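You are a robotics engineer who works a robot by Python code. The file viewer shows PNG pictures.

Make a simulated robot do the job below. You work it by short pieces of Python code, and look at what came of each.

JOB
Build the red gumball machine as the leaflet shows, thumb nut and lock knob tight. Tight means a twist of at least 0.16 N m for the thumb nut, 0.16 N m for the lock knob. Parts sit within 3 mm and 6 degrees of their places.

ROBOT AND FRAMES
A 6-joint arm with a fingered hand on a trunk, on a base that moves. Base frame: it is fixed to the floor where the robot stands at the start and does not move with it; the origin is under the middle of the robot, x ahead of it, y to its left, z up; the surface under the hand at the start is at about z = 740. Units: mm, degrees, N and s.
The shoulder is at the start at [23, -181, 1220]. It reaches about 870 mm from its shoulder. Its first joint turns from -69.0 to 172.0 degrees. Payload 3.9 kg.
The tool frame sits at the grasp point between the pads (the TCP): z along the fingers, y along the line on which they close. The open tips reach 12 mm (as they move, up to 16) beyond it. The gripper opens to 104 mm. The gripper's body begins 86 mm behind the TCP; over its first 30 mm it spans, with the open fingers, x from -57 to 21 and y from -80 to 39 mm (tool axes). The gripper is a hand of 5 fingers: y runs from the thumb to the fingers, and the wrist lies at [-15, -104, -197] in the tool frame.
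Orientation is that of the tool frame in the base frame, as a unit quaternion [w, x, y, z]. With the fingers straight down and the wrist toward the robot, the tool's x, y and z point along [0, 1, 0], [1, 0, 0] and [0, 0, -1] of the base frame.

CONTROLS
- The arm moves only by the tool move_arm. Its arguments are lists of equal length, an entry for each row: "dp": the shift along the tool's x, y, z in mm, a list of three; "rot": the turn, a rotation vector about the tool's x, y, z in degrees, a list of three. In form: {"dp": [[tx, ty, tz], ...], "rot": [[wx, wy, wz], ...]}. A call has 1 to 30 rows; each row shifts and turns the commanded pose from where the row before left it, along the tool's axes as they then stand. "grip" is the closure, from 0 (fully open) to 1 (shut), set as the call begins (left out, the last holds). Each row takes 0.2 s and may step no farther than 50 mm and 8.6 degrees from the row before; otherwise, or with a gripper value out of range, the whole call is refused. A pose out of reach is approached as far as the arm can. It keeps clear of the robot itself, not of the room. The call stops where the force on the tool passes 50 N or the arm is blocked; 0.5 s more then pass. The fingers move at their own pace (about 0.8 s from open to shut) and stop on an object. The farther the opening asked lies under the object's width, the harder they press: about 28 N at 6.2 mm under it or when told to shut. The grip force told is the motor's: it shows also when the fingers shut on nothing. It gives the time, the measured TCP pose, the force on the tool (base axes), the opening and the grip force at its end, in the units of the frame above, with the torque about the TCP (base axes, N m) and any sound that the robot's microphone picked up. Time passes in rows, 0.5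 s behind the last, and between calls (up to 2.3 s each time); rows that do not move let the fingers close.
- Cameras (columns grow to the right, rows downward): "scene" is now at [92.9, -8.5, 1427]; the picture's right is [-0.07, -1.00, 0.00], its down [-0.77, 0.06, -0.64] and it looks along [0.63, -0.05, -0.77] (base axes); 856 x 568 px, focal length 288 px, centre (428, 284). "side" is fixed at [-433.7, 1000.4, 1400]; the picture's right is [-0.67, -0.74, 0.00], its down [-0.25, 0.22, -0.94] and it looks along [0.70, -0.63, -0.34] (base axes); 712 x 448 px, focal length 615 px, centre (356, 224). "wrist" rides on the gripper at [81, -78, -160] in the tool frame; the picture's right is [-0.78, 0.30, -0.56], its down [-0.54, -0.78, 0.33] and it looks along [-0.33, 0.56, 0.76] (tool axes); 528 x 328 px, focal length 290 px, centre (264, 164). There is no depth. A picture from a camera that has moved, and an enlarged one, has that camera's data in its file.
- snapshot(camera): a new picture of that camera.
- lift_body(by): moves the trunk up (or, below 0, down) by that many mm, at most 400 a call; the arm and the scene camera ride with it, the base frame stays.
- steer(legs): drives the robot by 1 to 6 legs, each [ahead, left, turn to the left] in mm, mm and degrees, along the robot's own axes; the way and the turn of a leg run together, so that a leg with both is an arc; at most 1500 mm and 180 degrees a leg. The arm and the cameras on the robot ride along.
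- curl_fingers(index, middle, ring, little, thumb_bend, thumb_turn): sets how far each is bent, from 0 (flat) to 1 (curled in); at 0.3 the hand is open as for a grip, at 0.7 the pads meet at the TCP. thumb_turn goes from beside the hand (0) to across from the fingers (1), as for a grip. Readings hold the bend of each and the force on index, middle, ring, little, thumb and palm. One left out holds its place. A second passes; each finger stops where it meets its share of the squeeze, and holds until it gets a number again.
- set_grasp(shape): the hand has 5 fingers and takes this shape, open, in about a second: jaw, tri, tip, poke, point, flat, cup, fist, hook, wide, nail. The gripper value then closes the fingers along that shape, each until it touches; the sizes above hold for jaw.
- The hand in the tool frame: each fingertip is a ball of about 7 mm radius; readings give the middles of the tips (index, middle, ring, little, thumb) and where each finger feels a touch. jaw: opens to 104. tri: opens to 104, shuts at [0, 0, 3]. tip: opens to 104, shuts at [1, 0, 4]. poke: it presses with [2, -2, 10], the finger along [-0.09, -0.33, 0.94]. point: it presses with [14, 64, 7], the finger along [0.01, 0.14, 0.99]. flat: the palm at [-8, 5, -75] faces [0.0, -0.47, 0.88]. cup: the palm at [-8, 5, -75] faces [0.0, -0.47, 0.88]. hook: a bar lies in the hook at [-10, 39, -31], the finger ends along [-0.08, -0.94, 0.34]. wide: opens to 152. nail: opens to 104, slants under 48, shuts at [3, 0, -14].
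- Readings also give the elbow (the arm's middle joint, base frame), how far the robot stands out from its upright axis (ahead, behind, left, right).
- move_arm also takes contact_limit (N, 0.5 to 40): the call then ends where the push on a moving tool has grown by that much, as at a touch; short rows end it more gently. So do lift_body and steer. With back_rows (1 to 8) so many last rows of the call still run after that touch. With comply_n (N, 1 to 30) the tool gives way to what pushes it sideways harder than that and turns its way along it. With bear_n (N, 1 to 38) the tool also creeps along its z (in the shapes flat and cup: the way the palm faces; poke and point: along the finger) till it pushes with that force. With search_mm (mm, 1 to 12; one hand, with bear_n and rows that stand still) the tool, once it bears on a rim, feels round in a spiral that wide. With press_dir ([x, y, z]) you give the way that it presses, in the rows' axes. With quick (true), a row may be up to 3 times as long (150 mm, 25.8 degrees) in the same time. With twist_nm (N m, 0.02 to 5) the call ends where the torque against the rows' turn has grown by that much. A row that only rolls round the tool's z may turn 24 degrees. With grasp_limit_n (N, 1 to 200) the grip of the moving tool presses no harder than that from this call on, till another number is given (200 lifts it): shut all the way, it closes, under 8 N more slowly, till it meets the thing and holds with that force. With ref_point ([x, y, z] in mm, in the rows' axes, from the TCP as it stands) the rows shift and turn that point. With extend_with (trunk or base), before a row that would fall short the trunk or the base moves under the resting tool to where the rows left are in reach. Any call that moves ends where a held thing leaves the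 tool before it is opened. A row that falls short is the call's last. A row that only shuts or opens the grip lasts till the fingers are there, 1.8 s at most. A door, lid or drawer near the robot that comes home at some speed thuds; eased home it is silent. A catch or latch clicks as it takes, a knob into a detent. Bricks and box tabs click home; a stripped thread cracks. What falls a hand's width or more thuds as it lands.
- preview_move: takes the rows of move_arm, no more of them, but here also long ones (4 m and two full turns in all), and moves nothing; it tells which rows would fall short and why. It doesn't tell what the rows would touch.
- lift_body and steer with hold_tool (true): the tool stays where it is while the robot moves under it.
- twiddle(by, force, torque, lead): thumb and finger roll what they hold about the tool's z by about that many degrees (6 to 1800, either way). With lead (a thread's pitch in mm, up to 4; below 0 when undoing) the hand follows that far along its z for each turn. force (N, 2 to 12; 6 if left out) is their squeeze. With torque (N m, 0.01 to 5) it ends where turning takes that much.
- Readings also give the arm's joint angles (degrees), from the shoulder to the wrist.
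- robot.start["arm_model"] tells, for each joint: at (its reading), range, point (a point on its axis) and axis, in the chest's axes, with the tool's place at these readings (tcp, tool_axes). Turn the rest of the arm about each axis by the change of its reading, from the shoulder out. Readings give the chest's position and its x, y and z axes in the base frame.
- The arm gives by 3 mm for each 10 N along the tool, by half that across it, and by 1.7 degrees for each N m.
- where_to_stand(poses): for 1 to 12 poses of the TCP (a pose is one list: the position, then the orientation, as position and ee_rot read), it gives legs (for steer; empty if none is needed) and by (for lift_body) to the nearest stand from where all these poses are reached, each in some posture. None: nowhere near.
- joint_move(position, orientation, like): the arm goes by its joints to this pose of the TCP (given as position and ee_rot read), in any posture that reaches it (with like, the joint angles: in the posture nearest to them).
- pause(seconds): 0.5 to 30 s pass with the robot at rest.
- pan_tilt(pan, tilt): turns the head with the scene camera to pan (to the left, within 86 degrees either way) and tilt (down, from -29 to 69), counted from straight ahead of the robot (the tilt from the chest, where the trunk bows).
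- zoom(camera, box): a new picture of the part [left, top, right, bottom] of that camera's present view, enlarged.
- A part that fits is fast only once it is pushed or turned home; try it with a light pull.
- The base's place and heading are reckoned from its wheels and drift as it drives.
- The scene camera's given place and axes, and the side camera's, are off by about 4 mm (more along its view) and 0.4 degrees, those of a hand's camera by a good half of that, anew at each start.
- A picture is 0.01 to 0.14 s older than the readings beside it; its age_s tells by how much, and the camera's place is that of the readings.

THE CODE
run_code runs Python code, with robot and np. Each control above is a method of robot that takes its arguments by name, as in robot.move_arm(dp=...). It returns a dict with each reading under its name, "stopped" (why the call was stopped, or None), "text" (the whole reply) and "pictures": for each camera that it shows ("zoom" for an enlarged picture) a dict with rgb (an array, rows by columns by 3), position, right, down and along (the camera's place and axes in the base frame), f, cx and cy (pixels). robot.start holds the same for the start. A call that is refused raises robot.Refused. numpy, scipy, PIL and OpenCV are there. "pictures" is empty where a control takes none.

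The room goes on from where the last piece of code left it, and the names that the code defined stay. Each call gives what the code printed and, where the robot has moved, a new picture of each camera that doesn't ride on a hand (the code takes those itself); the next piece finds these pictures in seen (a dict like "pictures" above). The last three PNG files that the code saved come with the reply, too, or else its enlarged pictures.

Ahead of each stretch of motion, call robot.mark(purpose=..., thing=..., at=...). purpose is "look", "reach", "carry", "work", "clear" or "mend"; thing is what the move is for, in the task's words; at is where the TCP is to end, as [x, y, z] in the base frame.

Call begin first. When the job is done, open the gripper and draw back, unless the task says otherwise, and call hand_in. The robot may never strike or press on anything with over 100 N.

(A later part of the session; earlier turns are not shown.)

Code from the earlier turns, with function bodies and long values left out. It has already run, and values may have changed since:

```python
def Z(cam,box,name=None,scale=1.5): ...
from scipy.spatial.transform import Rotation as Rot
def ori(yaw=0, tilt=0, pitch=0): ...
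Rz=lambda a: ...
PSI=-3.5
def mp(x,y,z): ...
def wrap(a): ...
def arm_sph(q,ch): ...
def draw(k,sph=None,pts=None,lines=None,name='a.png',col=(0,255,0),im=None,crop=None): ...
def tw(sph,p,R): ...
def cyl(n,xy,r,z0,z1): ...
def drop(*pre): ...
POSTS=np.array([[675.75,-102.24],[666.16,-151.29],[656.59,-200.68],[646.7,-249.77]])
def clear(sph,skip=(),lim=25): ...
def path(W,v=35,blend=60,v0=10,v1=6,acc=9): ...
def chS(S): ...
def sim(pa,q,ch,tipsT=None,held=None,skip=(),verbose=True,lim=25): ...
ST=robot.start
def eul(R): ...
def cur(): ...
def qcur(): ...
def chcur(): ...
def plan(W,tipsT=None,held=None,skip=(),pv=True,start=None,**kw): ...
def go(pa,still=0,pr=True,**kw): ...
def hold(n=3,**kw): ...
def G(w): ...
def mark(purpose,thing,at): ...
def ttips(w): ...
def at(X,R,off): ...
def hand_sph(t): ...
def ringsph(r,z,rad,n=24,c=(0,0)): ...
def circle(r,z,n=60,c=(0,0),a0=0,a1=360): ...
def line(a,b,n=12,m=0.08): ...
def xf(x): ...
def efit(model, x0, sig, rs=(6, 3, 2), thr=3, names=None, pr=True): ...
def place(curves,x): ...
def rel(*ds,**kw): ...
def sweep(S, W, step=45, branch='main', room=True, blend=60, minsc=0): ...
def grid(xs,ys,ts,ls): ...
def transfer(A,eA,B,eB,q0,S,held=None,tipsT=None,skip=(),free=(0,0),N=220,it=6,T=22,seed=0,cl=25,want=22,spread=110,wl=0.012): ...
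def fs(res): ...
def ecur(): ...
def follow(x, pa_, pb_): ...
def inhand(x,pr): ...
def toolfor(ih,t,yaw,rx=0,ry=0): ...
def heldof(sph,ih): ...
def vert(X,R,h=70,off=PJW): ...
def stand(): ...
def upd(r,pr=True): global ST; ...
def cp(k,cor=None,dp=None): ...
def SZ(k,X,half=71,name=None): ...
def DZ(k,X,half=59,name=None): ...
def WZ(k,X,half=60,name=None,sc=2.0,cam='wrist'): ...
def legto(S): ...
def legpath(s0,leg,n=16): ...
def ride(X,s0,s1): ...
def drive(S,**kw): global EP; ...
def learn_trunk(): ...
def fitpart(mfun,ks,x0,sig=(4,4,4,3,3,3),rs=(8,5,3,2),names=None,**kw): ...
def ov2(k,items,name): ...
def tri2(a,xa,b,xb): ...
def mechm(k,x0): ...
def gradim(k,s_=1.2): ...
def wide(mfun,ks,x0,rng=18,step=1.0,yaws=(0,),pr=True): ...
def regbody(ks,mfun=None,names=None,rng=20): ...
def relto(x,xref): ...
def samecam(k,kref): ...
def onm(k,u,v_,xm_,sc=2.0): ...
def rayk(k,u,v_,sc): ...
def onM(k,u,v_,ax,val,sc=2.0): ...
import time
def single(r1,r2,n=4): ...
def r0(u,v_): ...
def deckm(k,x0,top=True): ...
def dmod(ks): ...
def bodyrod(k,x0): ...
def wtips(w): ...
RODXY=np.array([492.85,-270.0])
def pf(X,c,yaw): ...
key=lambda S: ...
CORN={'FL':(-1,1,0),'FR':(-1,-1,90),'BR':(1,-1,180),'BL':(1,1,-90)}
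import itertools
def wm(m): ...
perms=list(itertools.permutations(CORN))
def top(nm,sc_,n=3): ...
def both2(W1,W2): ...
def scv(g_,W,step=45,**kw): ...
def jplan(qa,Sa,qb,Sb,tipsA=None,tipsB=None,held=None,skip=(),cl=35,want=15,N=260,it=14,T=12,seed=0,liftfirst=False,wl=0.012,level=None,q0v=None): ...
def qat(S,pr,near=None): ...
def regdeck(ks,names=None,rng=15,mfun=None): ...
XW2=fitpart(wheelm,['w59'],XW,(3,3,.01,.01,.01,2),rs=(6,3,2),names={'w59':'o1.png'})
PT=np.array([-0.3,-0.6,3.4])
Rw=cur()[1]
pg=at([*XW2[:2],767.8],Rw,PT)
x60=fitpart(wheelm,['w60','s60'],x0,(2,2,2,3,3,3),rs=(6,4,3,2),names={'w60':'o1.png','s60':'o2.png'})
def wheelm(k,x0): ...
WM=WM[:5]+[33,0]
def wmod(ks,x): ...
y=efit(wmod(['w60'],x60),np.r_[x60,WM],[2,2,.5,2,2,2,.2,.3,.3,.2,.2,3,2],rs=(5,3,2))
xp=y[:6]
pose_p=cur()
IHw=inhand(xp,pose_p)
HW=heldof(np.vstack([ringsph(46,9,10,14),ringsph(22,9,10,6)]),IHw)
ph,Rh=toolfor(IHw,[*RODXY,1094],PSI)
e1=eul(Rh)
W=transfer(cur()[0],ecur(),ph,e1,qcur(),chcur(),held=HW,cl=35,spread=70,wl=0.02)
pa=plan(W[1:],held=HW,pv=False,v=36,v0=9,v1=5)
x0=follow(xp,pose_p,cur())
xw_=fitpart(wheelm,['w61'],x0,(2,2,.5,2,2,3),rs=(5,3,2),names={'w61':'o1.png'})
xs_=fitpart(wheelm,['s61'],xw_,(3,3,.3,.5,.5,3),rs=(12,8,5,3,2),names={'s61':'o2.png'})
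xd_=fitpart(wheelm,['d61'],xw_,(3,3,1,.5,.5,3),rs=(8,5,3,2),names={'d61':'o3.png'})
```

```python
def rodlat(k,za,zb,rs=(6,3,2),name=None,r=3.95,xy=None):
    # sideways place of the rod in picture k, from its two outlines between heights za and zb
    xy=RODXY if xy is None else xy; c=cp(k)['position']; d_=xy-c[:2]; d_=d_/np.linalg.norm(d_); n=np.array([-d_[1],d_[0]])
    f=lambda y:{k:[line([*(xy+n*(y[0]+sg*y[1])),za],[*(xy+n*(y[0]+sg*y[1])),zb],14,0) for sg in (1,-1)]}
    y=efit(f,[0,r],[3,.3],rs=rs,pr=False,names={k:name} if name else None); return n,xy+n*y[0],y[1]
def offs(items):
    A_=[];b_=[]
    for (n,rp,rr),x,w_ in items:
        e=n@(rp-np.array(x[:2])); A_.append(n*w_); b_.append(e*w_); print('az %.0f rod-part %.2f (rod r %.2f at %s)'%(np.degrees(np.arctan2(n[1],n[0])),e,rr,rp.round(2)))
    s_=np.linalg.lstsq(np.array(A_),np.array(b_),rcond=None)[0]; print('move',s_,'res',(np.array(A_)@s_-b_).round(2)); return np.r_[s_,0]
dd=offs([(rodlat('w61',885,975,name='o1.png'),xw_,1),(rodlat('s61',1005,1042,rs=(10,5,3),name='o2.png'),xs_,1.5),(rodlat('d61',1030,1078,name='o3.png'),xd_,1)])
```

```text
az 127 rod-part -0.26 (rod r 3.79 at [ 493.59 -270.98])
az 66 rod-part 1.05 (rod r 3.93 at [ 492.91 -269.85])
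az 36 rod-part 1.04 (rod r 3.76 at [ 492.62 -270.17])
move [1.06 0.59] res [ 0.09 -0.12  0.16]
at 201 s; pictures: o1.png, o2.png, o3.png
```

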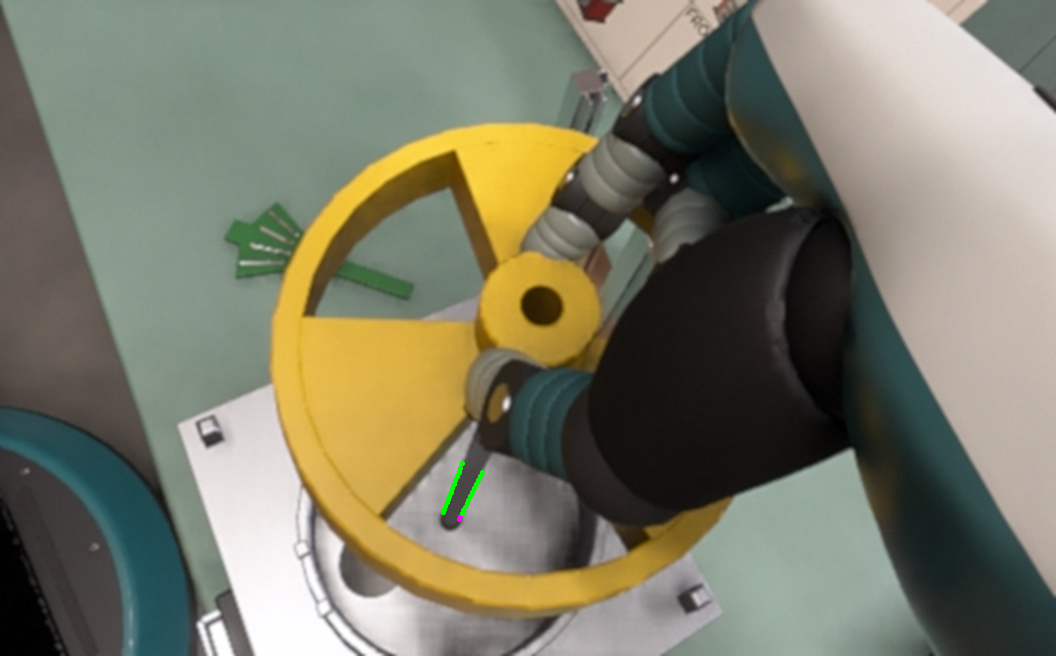

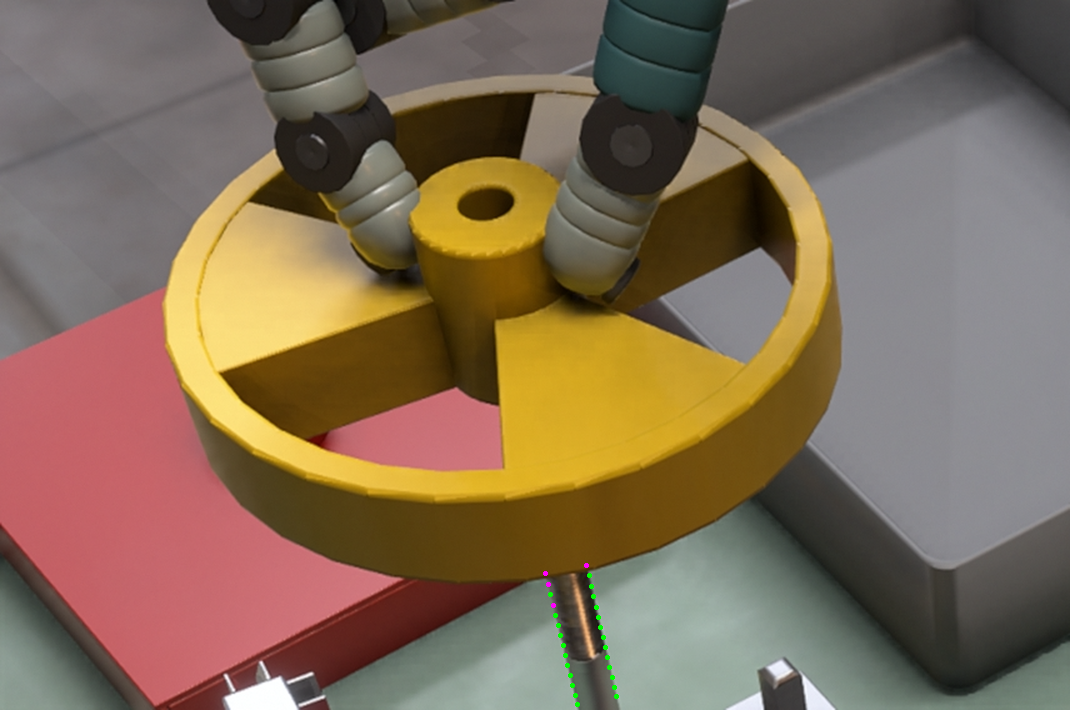

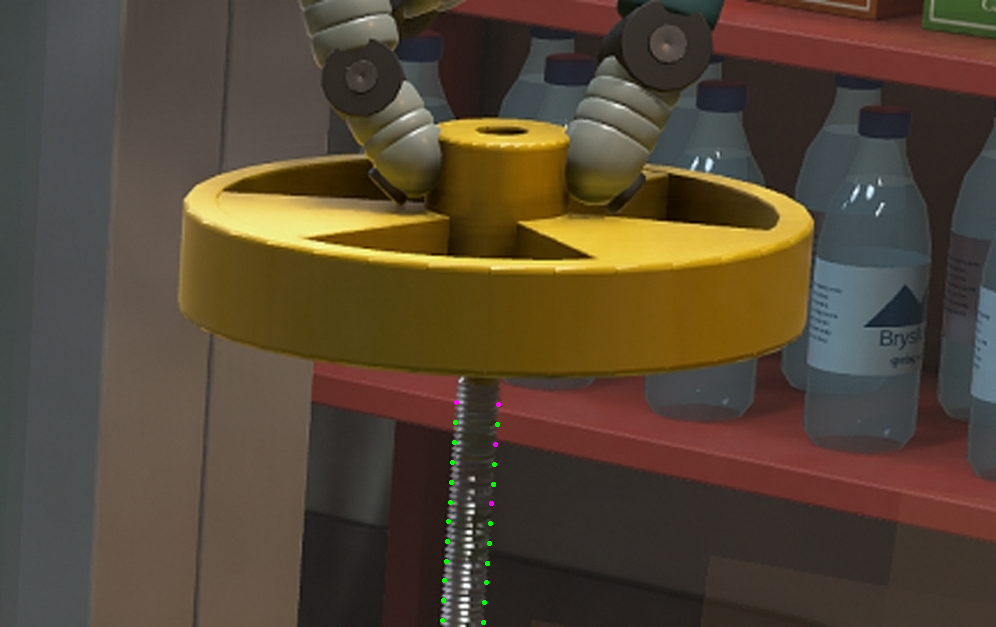

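```python
xp=np.r_[xw_[:2],1095,-0.4,-0.1,-5.2]; pose_p=cur(); p0,R0=cur()
Q=Rot.from_rotvec(np.radians([0.35,0.1,1.7])).as_matrix(); c=np.array(xp[:3])
p1=c+Q@(p0-c)+dd; R1=Q@R0
pa=plan([(p1+[0,0,-4],R1,1),(p1+[0,0,-219],R1)],pv=False,v=14,v0=3,v1=4,acc=2)
r=go(pa,contact_limit=4,grasp_limit_n=9)
x0=follow(xp,pose_p,cur()); print(x0)
SZ('s62',x0[:3]+[0,0,20],half=60,name='s62.png')
```

```text
rows 20 err 0.0 dq 2 |q6| 88 self 124 marg [ 81.  63.  26.  67.  12. 153.] end [ 15.  40. 112.  79. -88.  -6.] {'arm': {}, 'hand': {'rod': 4.5, 'body': 20.7, 'deck': 15.7, 'deckring': 4.8}}
t 210.8 p [ 492.6 -269.   913. ] ytp [41.7 24.9  0.4] F [1.4, 0.2, 0.0] M [-0.01, -0.05, 0.02] w 22.1 ff [8.5, 0.0, 0.1, 0.1, 7.8, 0.1] STOP:stopped in row 20: the force on the tool changed by as much as was asked; the commanded pose now lies on the r 
[ 492.44 -270.6   882.49   -0.21    0.01   -3.42]
at 211 s; pictures: scene, side, s62.png
```

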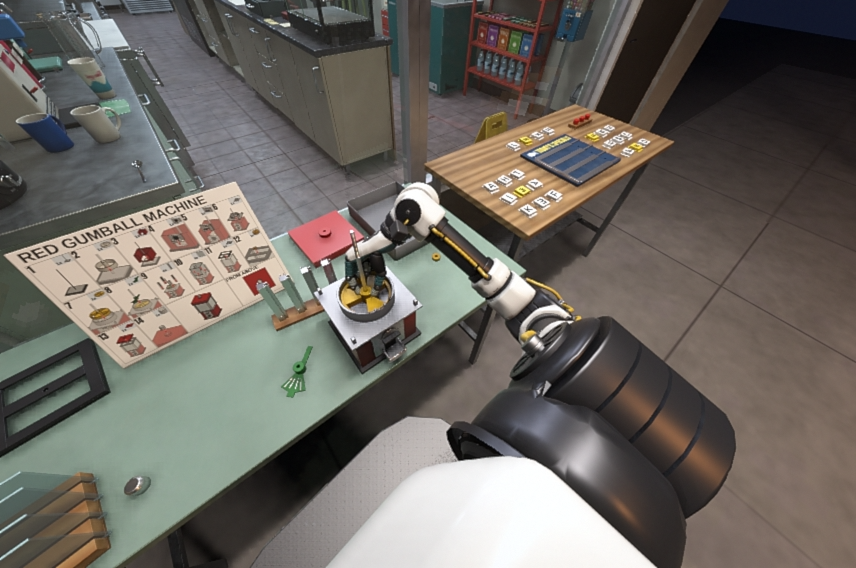

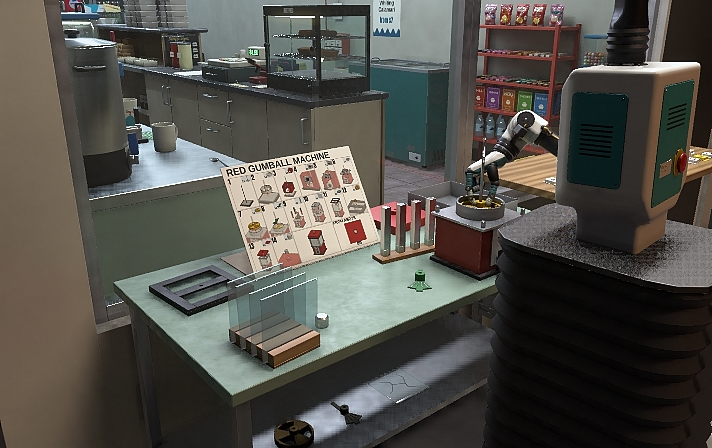

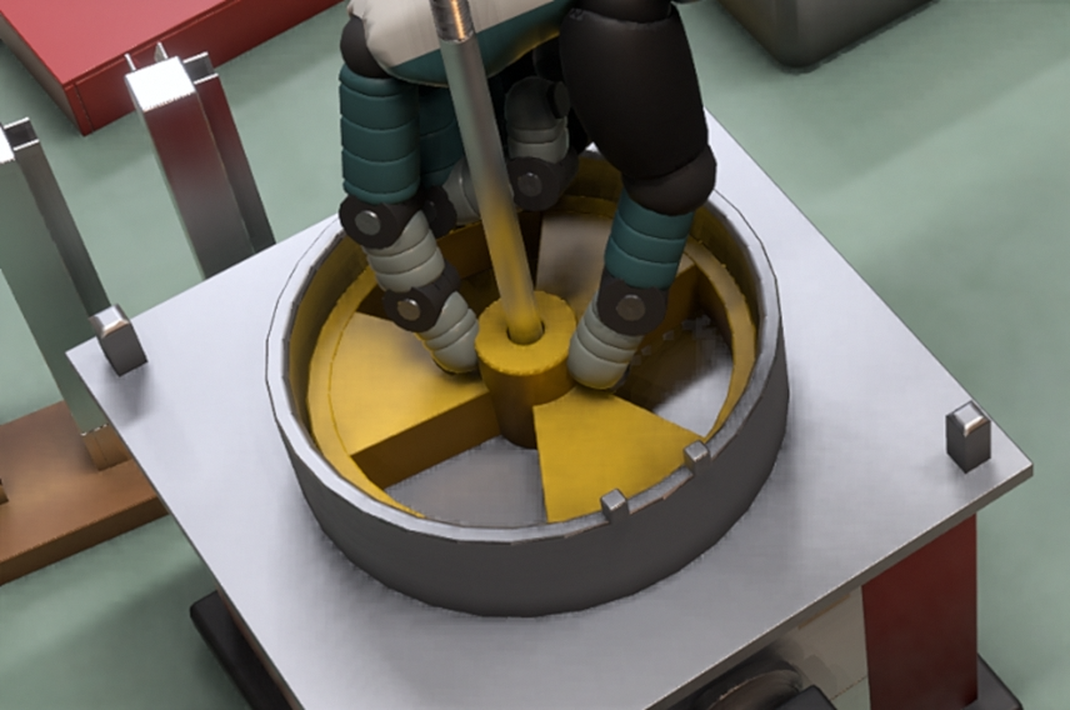

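```python
WZ('w62',x0[:3]+[0,0,15],half=120)
xw_=fitpart(wheelm,['s62','w62'],np.r_[RODXY,881,0,0,-3.5],(1,1,2,1,1,3),rs=(4,3,2))
xs_=fitpart(wheelm,['s62'],np.r_[RODXY,881,0,0,-3.5],(.3,.3,2,1,1,3),rs=(4,3,2))
Z('scene',[80,285,176,349],'l7.png',1.6)
```

```text
fit [ 492.83 -269.84  879.6    -0.08   -0.43   -3.28] sd [0.09 0.06 0.11 0.13 0.14 0.08] n 159 inl 0.60
fit [ 492.67 -269.74  880.     -0.3    -0.15   -3.56] sd [0.34 0.16 0.44 0.19 0.15 0.09] n 88 inl 0.77
at 211 s; pictures: l7.png
```

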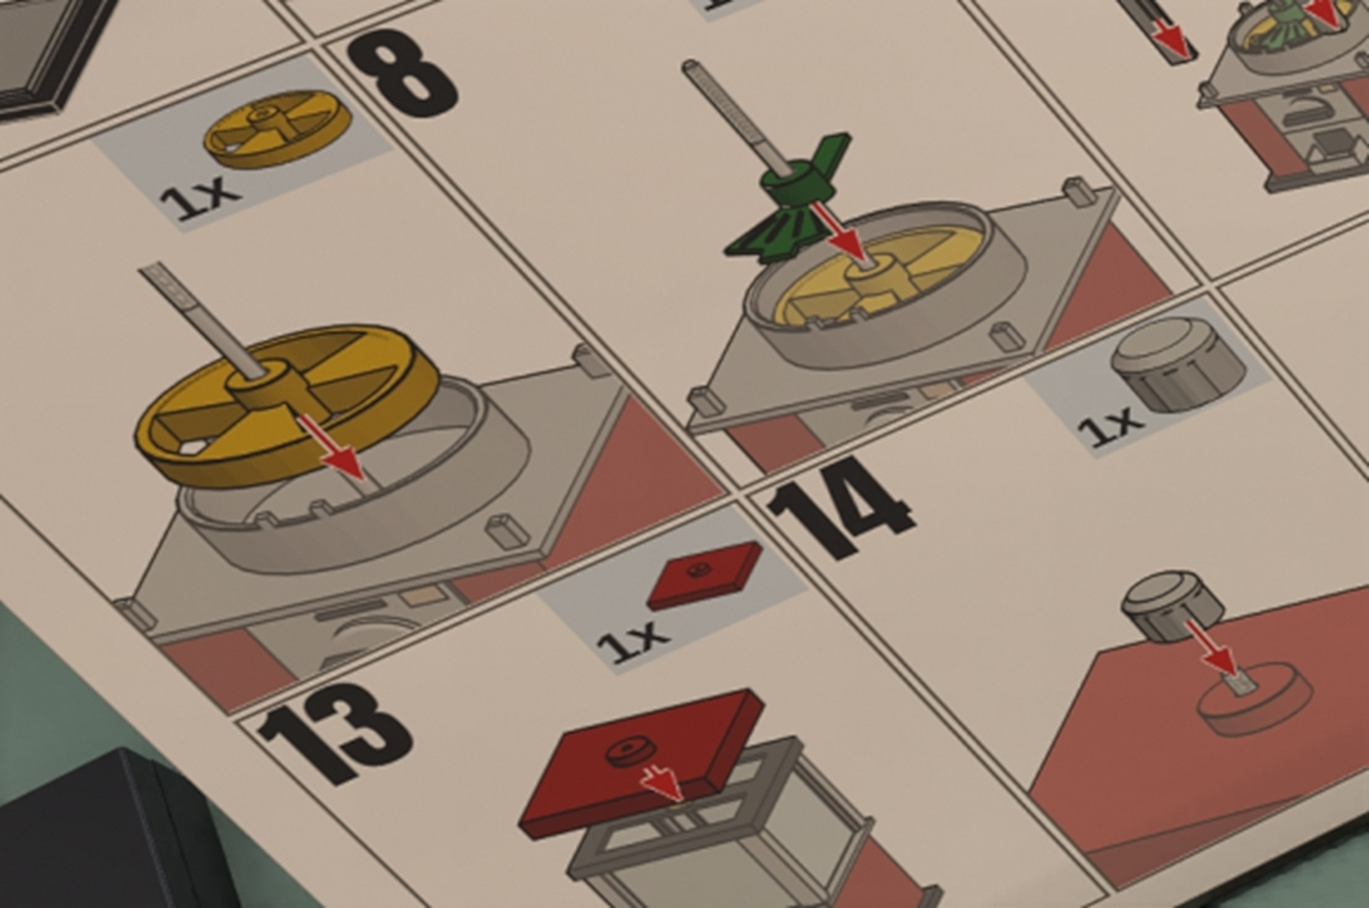

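```python
cyl('wheelon',RODXY,55,880,899); cyl('wheelonhub',RODXY,13,880,914)
g=grid(np.arange(-40,91,25),np.arange(40,361,40),np.arange(-25,36,10),[98,130]); print(len(g)); KG=key(g); IX={k:i for i,k in enumerate(KG)}
t0=time.time()
OPT=[(t,pt) for t in (-30,-15,0,15,30,45) for pt in (-18,0,18)]
PC={(c,m,o):scv(g,vert(mp(78.5*a,78.5*b,1001),ori(PSI+90*m,*o),30),step=60) for c,(a,b,_) in CORN.items() for m in (-2,-1,0,1) for o in OPT}
print(time.time()-t0)
PP={(i,m,o):scv(g,vert([*POSTS[i],871],ori(-11.1+90*m,*o),40),step=60) for i in range(4) for m in (-2,-1,0,1) for o in OPT}
print(time.time()-t0)
```

```text
700
40.27456259727478
78.22288775444031
at 211 s; pictures: none, as the robot has not moved
```

```python
BO={}
for y in (-105,-90,-75,-60,-45,-30):
    for t in (26,38):
        for pt in (-10,0,10):
            BO[y,t,pt]=both2(vert([517,-71.5,753],ori(y,t,pt),60),vert([*RODXY,926],ori(y+45,t,pt),182))
A_=np.array(list(BO.values())); bsc=A_.max(0); bo=[list(BO)[j] for j in A_.argmax(0)]
PB={}; opts=[(m,o) for m in (-2,-1,0,1) for o in OPT]
for i in range(4):
    for c,(a,b,rot) in CORN.items():
        A_=np.array([np.minimum(PP[i,m,o],PC[c,wm(m+rot//90),o]) for m,o in opts]); PB[i,c]=(A_.max(0),[opts[j] for j in A_.argmax(0)])
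PS=np.array([np.min([PB[i,c][0] for i,c in enumerate(pm)],0) for pm in perms]); psc=PS.max(0)
for sc_ in (psc,np.minimum(psc,bsc)):
    for j in np.argsort(-sc_)[:4]: print('  ',g[j],'brush %.0f'%bsc[j],bo[j],'posts %.0f'%psc[j],[(c,PB[i,c][1][j],int(PB[i,c][0][j])) for i,c in enumerate(perms[PS[:,j].argmax()])])
    print()
# two headings at one spot
res=[]
spots={}
for j,s_ in enumerate(g): spots.setdefault((s_[0],s_[1],s_[3]),[]).append(j)
for sp_,js in spots.items():
    for j1,j2 in itertools.permutations(js,2):
        best_=max((min(max(PB[i,c][0][j1],PB[i,c][0][j2]) for i,c in enumerate(pm)),pm) for pm in perms)
        res.append((min(best_[0],bsc[j1]),j1,j2,best_[1]))
res.sort(key=lambda x:-x[0])
for sc_,j1,j2,pm in res[:6]: print('%.0f'%sc_,g[j1],g[j2][2],'brush',int(bsc[j1]),bo[j1],[(c,(1,PB[i,c][1][j1],int(PB[i,c][0][j1])) if PB[i,c][0][j1]>=PB[i,c][0][j2] else (2,PB[i,c][1][j2],int(PB[i,c][0][j2]))) for i,c in enumerate(pm)])
```

```text
[ 85. 200.  -5.  98.] brush 5 (-30, 38, 0) posts 15 [('FL', (0, (0, -18)), 15), ('BR', (1, (-15, 0)), 14), ('BL', (1, (-30, -18)), 15), ('FR', (-1, (45, -18)), 16)]
   [ 60. 160.  -5.  98.] brush 0 (-105, 26, -10) posts 14 [('BR', (1, (-15, 0)), 14), ('FL', (0, (15, -18)), 16), ('BL', (1, (-30, -18)), 17), ('FR', (0, (-15, 0)), 16)]
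   [ 60. 200.   5. 130.] brush 7 (-30, 26, -10) posts 12 [('BR', (1, (-15, 0)), 13), ('FL', (0, (-15, -18)), 12), ('BL', (1, (-30, -18)), 16), ('FR', (0, (-15, 18)), 12)]
   [ 85. 240.   5. 130.] brush 3 (-30, 38, 0) posts 12 [('BR', (1, (-15, 0)), 17), ('FR', (0, (0, 0)), 11), ('BL', (1, (-30, -18)), 16), ('FL', (-1, (45, 18)), 17)]

   [ 60. 240.   5.  98.] brush 11 (-30, 26, -10) posts 8 [('BR', (1, (-15, 0)), 18), ('FR', (0, (0, 0)), 7), ('BL', (1, (-30, -18)), 14), ('FL', (-1, (30, 18)), 14)]
   [ 60. 200.   5. 130.] brush 7 (-30, 26, -10) posts 12 [('BR', (1, (-15, 0)), 13), ('FL', (0, (-15, -18)), 12), ('BL', (1, (-30, -18)), 16), ('FR', (0, (-15, 18)), 12)]
   [ 35. 160.   5.  98.] brush 7 (-30, 38, 0) posts 9 [('FL', (0, (-30, 0)), 9), ('FR', (0, (0, 0)), 9), ('BL', (1, (-30, -18)), 13), ('BR', (1, (-15, -18)), 10)]
   [ 85. 200.  -5.  98.] brush 5 (-30, 38, 0) posts 15 [('FL', (0, (0, -18)), 15), ('BR', (1, (-15, 0)), 14), ('BL', (1, (-30, -18)), 15), ('FR', (-1, (45, -18)), 16)]

20 [ 85. 320.  -5.  98.] 15.0 brush 21 (-60, 38, -10) [('BR', (2, (1, (-15, 0)), 22)), ('BL', (1, (1, (-30, -18)), 21)), ('FL', (1, (-1, (45, 18)), 20)), ('FR', (1, (-1, (30, 0)), 23))]
18 [ 85. 280.  -5.  98.] 5.0 brush 19 (-30, 26, 0) [('BR', (2, (1, (-15, 0)), 20)), ('BL', (1, (1, (-30, -18)), 18)), ('FR', (1, (-1, (15, -18)), 21)), ('FL', (1, (-1, (30, 18)), 18))]
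18 [ 35. 280.   5.  98.] 25.0 brush 17 (-30, 26, 0) [('BR', (2, (1, (-15, 0)), 18)), ('BL', (1, (1, (-30, -18)), 20)), ('FR', (1, (-1, (30, -18)), 17)), ('FL', (1, (-1, (45, 18)), 18))]
16 [-15. 240.   5.  98.] 35.0 brush 20 (-45, 26, -10) [('BR', (2, (1, (-15, 0)), 17)), ('BL', (1, (0, (0, 18)), 19)), ('FR', (1, (-1, (45, 0)), 15)), ('FL', (1, (0, (-30, 18)), 16))]
15 [ 85. 280.  -5.  98.] 15.0 brush 19 (-30, 26, 0) [('FR', (1, (-1, (15, -18)), 21)), ('FL', (1, (-1, (30, 18)), 17)), ('BL', (1, (0, (0, 18)), 17)), ('BR', (2, (1, (-15, -18)), 15))]
15 [-15. 200.   5. 130.] 35.0 brush 15 (-30, 26, -10) [('BR', (2, (1, (-15, 0)), 16)), ('FR', (1, (-1, (45, -18)), 17)), ('BL', (1, (0, (0, 18)), 19)), ('FL', (1, (-1, (45, -18)), 15))]
at 211 s; pictures: none, as the robot has not moved
```

```python
S8=np.array([85,300,-5,98.])
for o in [(-60,30,0),(-50,28,0),(-45,28,0),(-35,26,0),(-50,34,-6),(-60,34,-6)]:
    y,t,pt=o; print(o,fs(sweep(S8[None],vert([517,-71.5,753],ori(y,t,pt),60))),'|',fs(sweep(S8[None],vert([*RODXY,926],ori(y+45,t,pt),182))))
```

```text
(-60, 30, 0) 3 [ -6.  12.  94. -10. -46.  76.] [ -4.  10.  80. -15. -34.  79.] | none
(-50, 28, 0) 12 [ -6.  16.  95.   1. -46.  62.] [ -3.  13.  81.  -1. -35.  61.] | 18 [ 19.  73.  78. 100. -72.  -3.] [ 19.  54.  61.  90. -67. -22.]
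(-45, 28, 0) 16 [ -6.  18.  95.   8. -45.  55.] [ -3.  15.  82.   7. -34.  52.] | 24 [ 26.  68.  74.  97. -80.  -8.] [ 25.  52.  54.  88. -73. -29.]
(-35, 26, 0) 23 [ -4.  21.  95.  20. -46.  41.] [ -2.  18.  82.  21. -37.  35.] | 22 [ 38.  61.  65.  89. -93. -19.] [ 38.  48.  39.  80. -83. -44.]
(-50, 34, -6) 20 [ -6.  20.  95.  13. -45.  63.] [ -3.  16.  82.  13. -35.  58.] | 28 [ 32.  64.  69.  92. -87.  -1.] [ 32.  50.  45.  83. -78. -24.]
(-60, 34, -6) 12 [ -6.  15.  95.  -0. -47.  76.] [ -4.  12.  81.  -3. -36.  76.] | 17 [ 17.  74.  79. 100. -70.  11.] [ 18.  54.  61.  88. -66.  -8.]
at 211 s; pictures: none, as the robot has not moved
```

```python
EB=(-40,29,0); Rb=ori(*EB); hovB=(at([517,-71.5,753+55],Rb,PT),Rb)
p0,R0=cur(); e0=eul(R0); hx=Rz(e0[0])@[0,1,0]
first=[(p0+[0,0,22]-3*hx,R0,12),(p0+[0,0,50]-40*hx,R0)]
qa=sim(path([cur()]+first),qcur(),chcur(),ttips(44))['q']; qb=qat(S8,hovB); print(qa,qb)
for lf in (True,):
  for seed in (0,1):
    W1,qv,W2=jplan(qa,stand(),qb,S8,ttips(44),ttips(48),seed=seed,liftfirst=lf,it=16)
    pa=plan([first[0],(*first[1][:2],25)]+W1[1:],tipsT=ttips(44),pv=False,v=40,v0=7,acc=7); print(pa[0][::2].round().T)
    pa2=path(W2); o2=sim(pa2,qv,chS(S8),ttips(48),lim=40); print(pa2[0][::2].round().T)
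    globals()['opt%d'%seed]=(pa,qv,W2)
```

```text
rows 4 err 0.0 dq 3 |q6| 88 self 126 marg [ 81.  63.  30.  80.  22. 167.] end [ 25.  44. 107.  84. -93.  -4.] {'arm': {}, 'hand': {'rod': 11.5, 'body': 23.9, 'deck': 18.9, 'deckring': 11.2, 'wheelon': -0.1, 'wheelonhub': 8.7}}
[ 24.61  43.78 107.35  84.35 -93.13  -4.29] [ -5.  20.  94.  16. -43.  48.]
jplan pen 0.0 margin 19 clear 55 ride 53 len 616 qv [ 30.  40. 100.  70. -86.   1.] via [ 593. -337.  977.] [24. 21.  4.]
rows 9 err 0.0 dq 5 |q6| 86 self 126 marg [ 81.  63.  30.  80.  20. 167.] end [ 30.  41. 100.  71. -86.   1.] {'arm': {}, 'hand': {'rod': 11.5, 'body': 23.9, 'deck': 18.9, 'deckring': 11.2, 'wheelon': -0.1, 'wheelonhub': 8.7}}
[[ 493.  498.  526.  570.  589.]
 [-269. -275. -309. -328. -335.]
 [ 913.  938.  969.  975.  976.]]
rows 13 err 0.0 dq 6 |q6| 43 self 38 marg [ 61.  43.  40.  94.  29. 124.] end [ -5.  20.  94.  16. -43.  48.] {'arm': {}, 'hand': {'body': 30.7, 'deck': 21.4}}
[[ 581.  581.  576.  566.  552.  536.  523.]
 [ -59.  -52.  -42.  -41.  -47.  -59.  -70.]
 [1101. 1067. 1006.  948.  898.  852.  822.]]
jplan pen 0.0 margin 22 clear 43 ride 53 len 609 qv [ 28.  40. 101.  65. -84.  26.] via [ 596. -338.  966.] [ 4. 33. -6.]
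rows 12 err 0.0 dq 5 |q6| 84 self 126 marg [ 81.  63.  30.  81.  22. 146.] end [ 27.  41. 101.  66. -84.  26.] {'arm': {}, 'hand': {'rod': 11.5, 'body': 23.9, 'deck': 18.9, 'deckring': 11.2, 'wheelon': -0.1, 'wheelonhub': 8.7}}
[[ 493.  498.  526.  557.  581.  592.  596.]
 [-269. -275. -304. -319. -331. -336. -338.]
 [ 913.  938.  964.  966.  967.  967.  966.]]
rows 11 err 0.0 dq 8 |q6| 43 self 38 marg [ 61.  43.  36.  99.  31. 124.] end [ -5.  20.  94.  16. -43.  48.] {'arm': {}, 'hand': {'body': 30.7, 'deck': 21.4}}
[[ 584.  584.  578.  563.  542.  525.]
 [ -61.  -49.  -41.  -49.  -62.  -71.]
 [1091. 1057.  993.  928.  866.  825.]]
at 211 s; pictures: none, as the robot has not moved
```

```python
pa,qv,W2=opt1
def ridecl(S,q=None,tipsT=None,held=None):
    s0=stand(); L=legpath(s0,legto(S),25); A,p,R=arm_sph(qcur() if q is None else q,chcur())
    sp=np.vstack([A,tw(hand_sph(ST['fingertips'] if tipsT is None else tipsT),p,R)]+([] if held is None else [tw(held,p,R)]))
    o=clear(np.vstack([np.c_[ride(sp[:,:3],s0,s_),sp[:,3]] for s_ in L]),lim=80); print('ride',o); return min(list(o.values())+[80])
mark('clear','yellow wheel',pa[0][-1])
r=hold(1,grip=G(44))
r=go(pa)
SZ('s63',mp(0,0,900),half=60,name='s63.png')
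xs_=fitpart(wheelm,['s63'],np.r_[RODXY,880,0,0,-3.5],(.3,.3,2,1,1,3),rs=(4,3,2))
mark('reach','green brush',[517,-71.5,756])
r=upd(robot.lift_body(by=98-stand()[3])); learn_trunk()
if ridecl(S8)>25: drive(S8)
```

```text
t 213.0 p [ 492.9 -268.6  913.2] ytp [41.7 24.8  0.3] F [0.2, -0.9, 1.3] M [0.01, -0.03, -0.01] w 45.1 ff [1.1, 0.0, 0.0, 0.1, 0.0, 0.1]  {'mean force': [0.06, -0.03, 0.2]}
t 215.9 p [ 595.7 -338.6  964. ] ytp [ 3.5 33.1 -5.9] F [0.1, -0.2, 0.0] M [-0.03, -0.01, 0.02] w 44.7 ff [0.1, 0.0, 0.1, 0.0, 0.0, 0.1]  
fit [ 492.7  -269.78  880.1    -0.18   -0.24   -3.52] sd [0.3  0.14 0.39 0.14 0.12 0.08] n 102 inl 0.90
t 217.7 p [ 596.5 -338.  1060.5] ytp [ 3.5 33.1 -5.9] F [-0.4, -0.5, 0.7] M [-0.03, 0.0, 0.03] w 44.7 ff [0.0, 0.0, 0.0, 0.1, 0.0, 0.0]  
[[0.0, -16.7, 1224.7, 2.7], [40.0, -21.9, 1262.3, 1.5], [98.0, -23.3, 1321.7, 0.3]]
ride {'rod': 43.4}
t 220.3 p [ 586.5  -53.1 1061.6] ytp [-4.4 33.1 -5.7] F [0.1, -0.8, 0.6] M [0.02, 0.04, 0.04] w 44.7 ff [0.1, 0.0, 0.0, 0.1, 0.0, 0.1]  
stand [ 85.5 303.3  -4.4  98. ]
at 220 s; pictures: scene, side, s63.png
```

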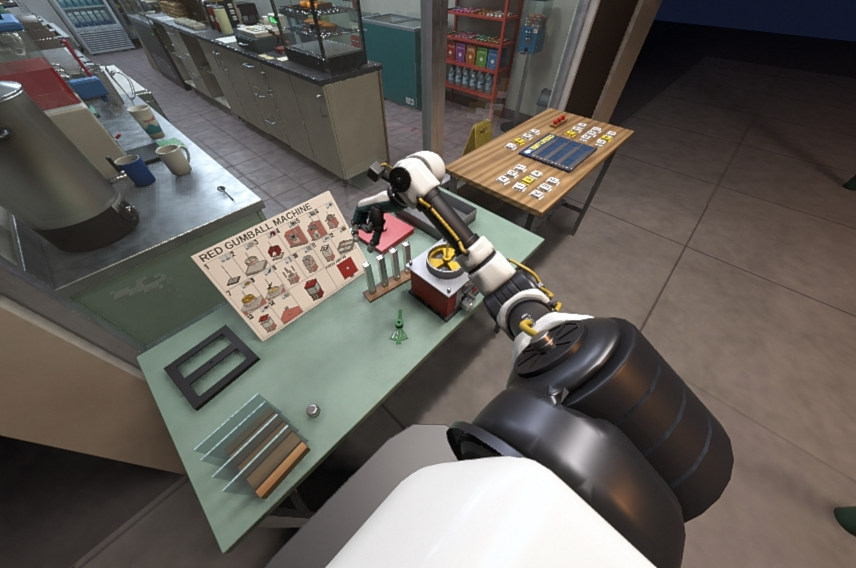

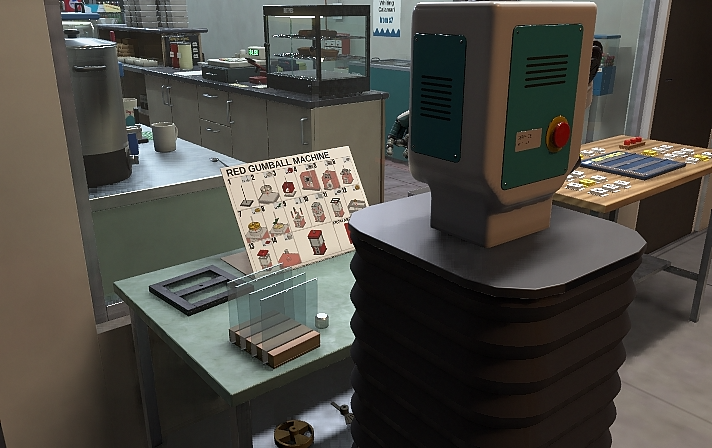

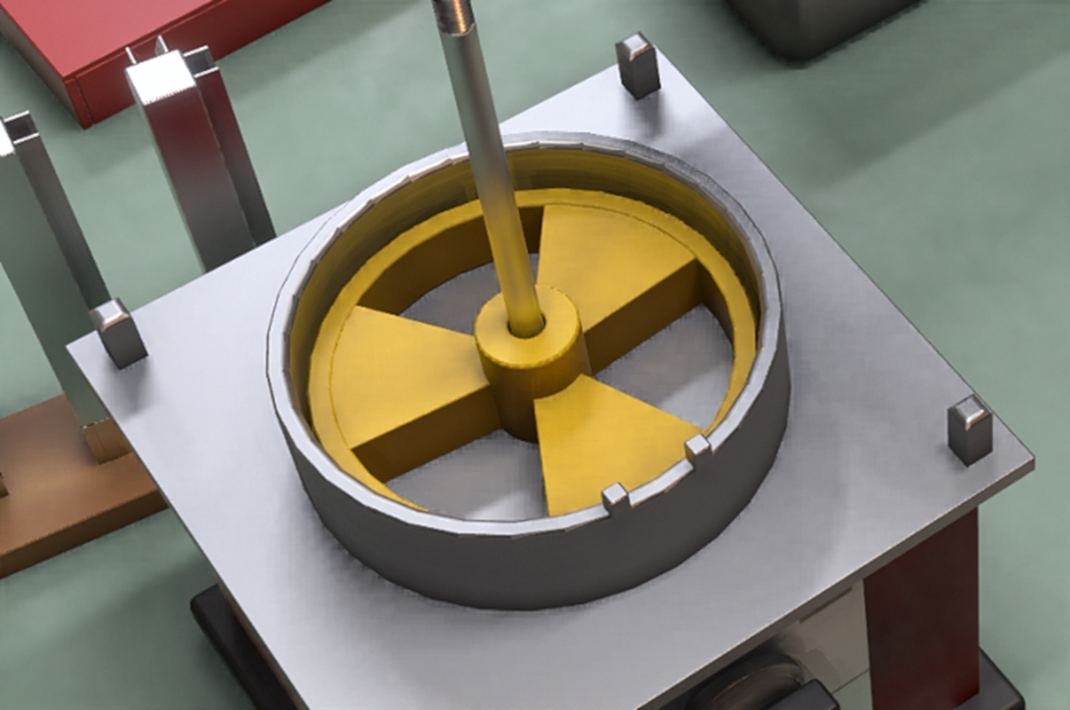

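```python
def deckm2(k,x0): return deckm(k,x0,top=False)
SZ('s64',mp(0,0,900),half=50); SZ('s65',[517,-71.5,750],half=26); SZ('s66',[662,-175,830],half=40)
regdeck(['s64'],names={'s64':'o1.png'},mfun=deckm2)
BM=[12.6,21,4.7,3]
def brushm(k,x0):
    t,R=xf(x0); c=R.T@(cp(k)['position']-t); a=np.degrees(np.arctan2(c[1],c[0])); h=BM[3]
    L=[circle(BM[0],BM[1],20,a0=a+70,a1=a+290),circle(BM[2],BM[1],16)]
    for sg in (1,-1):
        L+=[line([-16,sg*5.9,h],[-61.4,sg*5.9,h],8),line([14,sg*8.8,h],[46.5,sg*29.7,h],8),line([46.5,sg*29.7,h],[54,sg*7.8,h],5),line([54,sg*7.8,h],[63.9,sg*7.8,h],3,.2)]
    L+=[line([63.9,-7.8,h],[63.9,7.8,h],4,.2),line([-61.4,-5.9,h],[-61.4,5.9,h],3,.2)]
    return L
x=wide(brushm,['s65'],[517,-71.5,740,0,0,131.5],8,yaws=(-1,0,1))
XBR=fitpart(brushm,['s65'],x,(3,3,.01,.01,.01,2),rs=(4,3,2),names={'s65':'o2.png'})
def postm(k,x0,top=True,z0=0,z1=141):
    t,R=xf(x0); c=R.T@(cp(k)['position']-t); L=[]; h=7.9
    V=np.array([[h,h],[-h,h],[-h,-h],[h,-h],[15.4,5.2],[15.4,-5.2],[5.2,-15.4],[-5.2,-15.4]])
    a0=np.arctan2(-c[1],-c[0]); an=wrap(np.degrees(np.arctan2(V[:,1]-c[1],V[:,0]-c[0])-a0))
    for j in (an.argmin(),an.argmax()): L.append(line([*V[j],z0],[*V[j],z1],16,.04))
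    if top: L+=[line([*V[j],141],[*V[(j+1)%4],141],4,.15) for j in range(4)]
    return L
XP=[]
for i in range(4):
    x=wide(postm,['s66'],[*POSTS[i],750,0,0,-11.1],5,step=.5,pr=False); XP.append(fitpart(postm,['s66'],x,(2,2,.01,.01,.01,2),rs=(3,2,2)))
im=None
for x in XP: im=draw('s66',lines=[c[0][[0,-1]] for c in place(postm('s66',x),x)],name=None,im=im)
im.save('o3.png')
```

```text
wide [ 492.8 -269.9  880.2    0.     0.   176.6] score 2.61 next 1.99
fit [ 492.78 -269.5   880.21   -0.28    0.    176.42] sd [0.06 0.12 0.05 0.1  0.04 0.07] n 69 inl 0.91
frame mended by [ 0.  -0.4] 0.18 deg
wide [518.  -70.5 740.    0.    0.  131.5] score 2.25 next 0.98
fit [517.64 -70.33 740.    -0.    -0.   131.84] sd [0.04 0.05 0.01 0.01 0.01 0.08] n 65 inl 0.55
fit [675.01 -99.63 750.     0.    -0.   -13.61] sd [0.16 0.12 0.01 0.01 0.01 0.32] n 43 inl 0.84
fit [ 665.47 -148.8   750.      0.     -0.    -14.84] sd [0.17 0.14 0.01 0.01 0.01 0.35] n 45 inl 0.87
fit [ 655.94 -197.95  750.     -0.      0.    -15.69] sd [0.17 0.16 0.01 0.01 0.01 0.43] n 43 inl 0.81
fit [ 646.16 -247.76  750.     -0.      0.    -13.54] sd [0.17 0.13 0.01 0.01 0.01 0.74] n 41 inl 0.56
at 220 s; pictures: o1.png, o2.png, o3.png
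```

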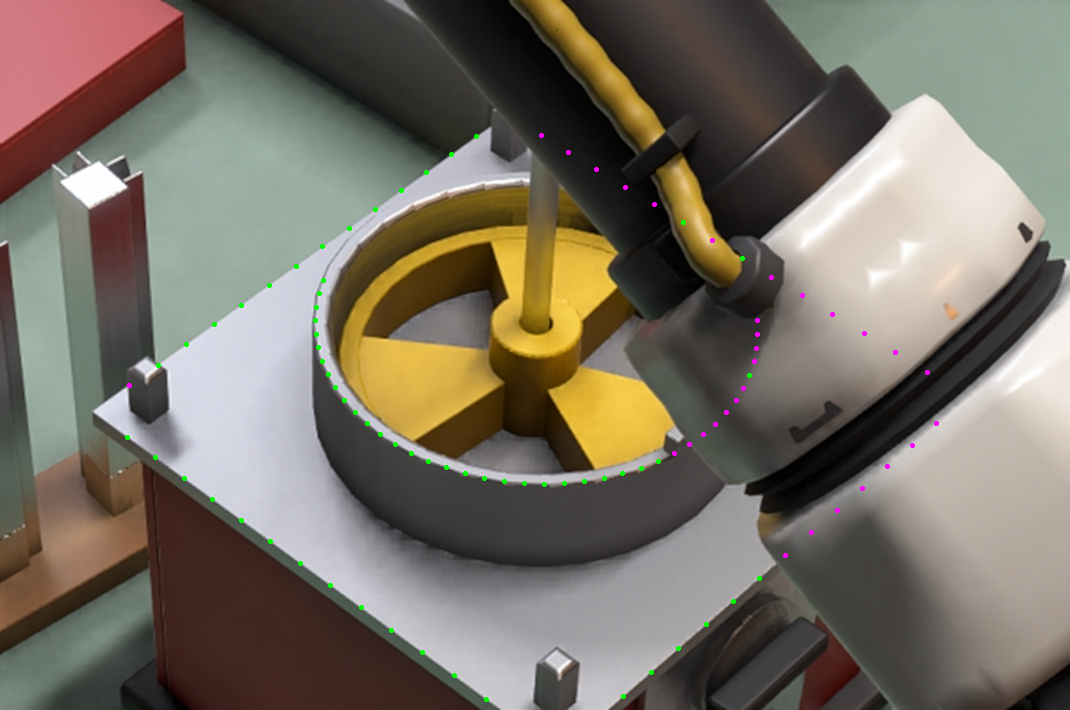

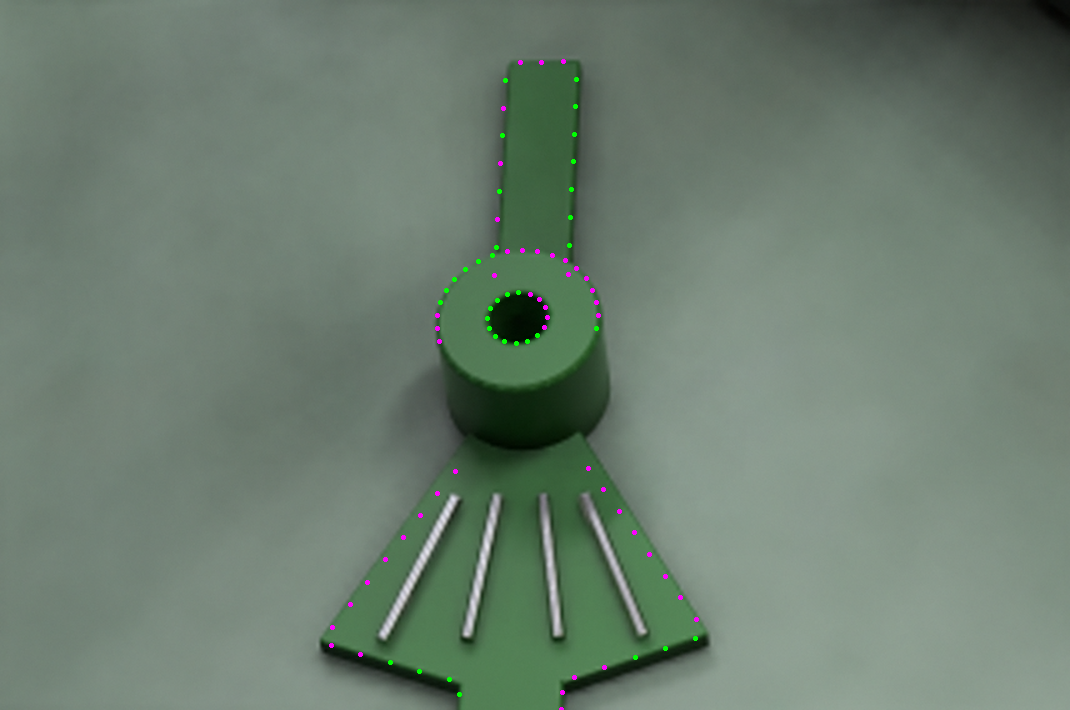

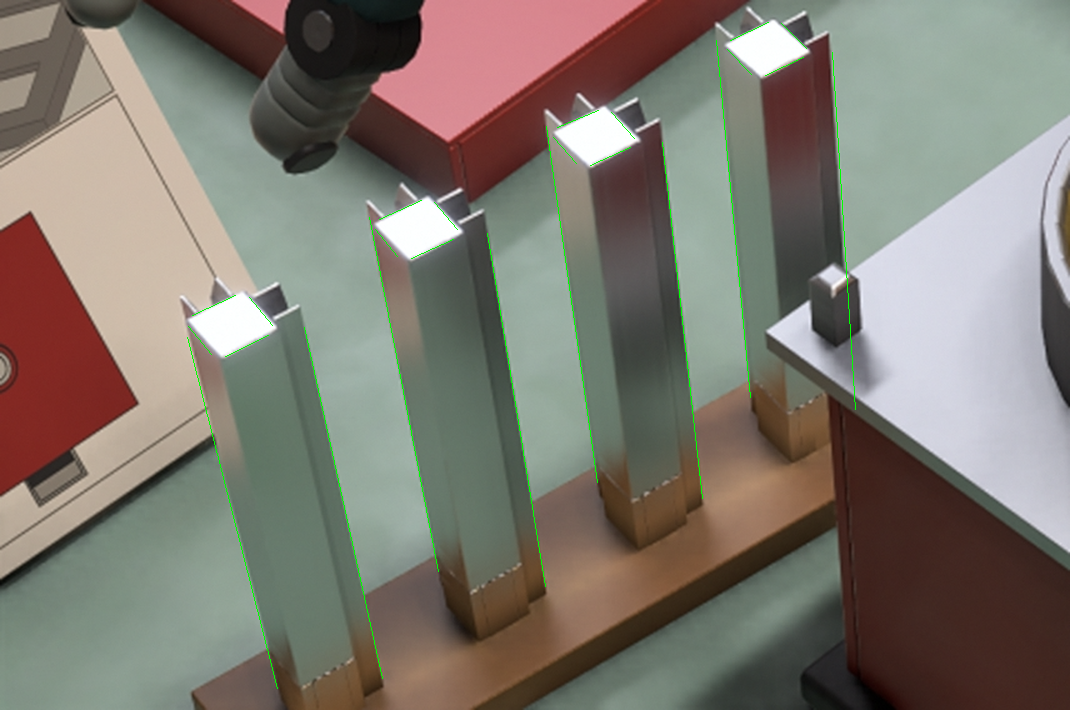

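```python
def brushm(k,x0):
    t,R=xf(x0); c=R.T@(cp(k)['position']-t); a=np.degrees(np.arctan2(c[1],c[0])); h=BM[3]
    L=[circle(BM[0],BM[1],20,a0=a+70,a1=a+290),circle(BM[2],BM[1],16)]
    for sg in (1,-1):
        L+=[line([-26,sg*BM[4],h],[-61.4,sg*BM[4],h],8),line([14,sg*BM[5],h],[46.5,sg*BM[6],h],8),line([BM[7],sg*30,h],[BM[8],sg*7.8,h],5),line([54,sg*BM[9],h],[63.9,sg*BM[9],h],3,.2)]
    L+=[line([BM[10],-7.8,h],[BM[10],7.8,h],4,.2),line([-BM[11],-5.9,h],[-BM[11],5.9,h],3,.2)]
    return L
BM=[12.6,21,4.7,3,5.9,10.3,30.2,46.5,54,7.8,63.9,61.4]
hovB=(at([*XBR[:2],753+50],Rb,PT),Rb)
W=transfer(cur()[0],ecur(),hovB[0],EB,qcur(),chcur(),tipsT=ttips(48),free=(6,6),spread=40)
pa=plan(W[1:],tipsT=ttips(48),pv=False,v=40,v0=10,v1=7)
r=go(pa,grip=G(46),grasp_limit_n=12)
WZ('w67',[*XBR[:2],750],half=110)
def bmod(ks,x):
    def f(y):
        BM[:]=y[6:]; return {k:place(brushm(k,x),y[:6]) for k in ks}
    return f
x=wide(brushm,['w67'],XBR,6,step=.5)
y=efit(bmod(['w67'],x),np.r_[x,BM],[3,3,.01,.01,.01,2,.3,.3,.2,.2,.3,.7,.5,.5,.5,.3,.7,.7],rs=(4,3,2),names={'w67':'o1.png'}); BM[:]=y[6:]; XB2=y[:6]
```

```text
transfer: margin 30 clear 26 len 383 end [ -6.  21.  93.  17. -41.  49.]
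rows 10 err 0.0 dq 7 |q6| 41 self 43 marg [ 60.  44.  39. 100.  30. 123.] end [ -6.  21.  93.  17. -41.  49.] {'arm': {}, 'hand': {}}
t 222.9 p [517.  -71.6 805.7] ytp [-39.9  28.9   0.1] F [-0.6, 0.6, 1.1] M [0.01, -0.01, -0.03] w 46.4 ff [0.0, 0.0, 0.0, 0.1, 0.1, 0.0]  
wide [517.64 -71.83 740.    -0.    -0.   131.84] score 2.15 next 1.01
fit [517.26 -71.44 740.    -0.    -0.   131.66  12.92  20.9    4.76   3.04   6.21  11.57  30.21  45.66  53.73   8.04  63.9   61.75] sd [0.1  0.1  0.01 0.01 0.01 0.06 0.08 0.32 0.06 0.2  0.06 0.21 0.16 0.22 0.2  0.23 0.7  0.23] n 69 inl 1.00
at 223 s; pictures: scene, side, o1.png
```

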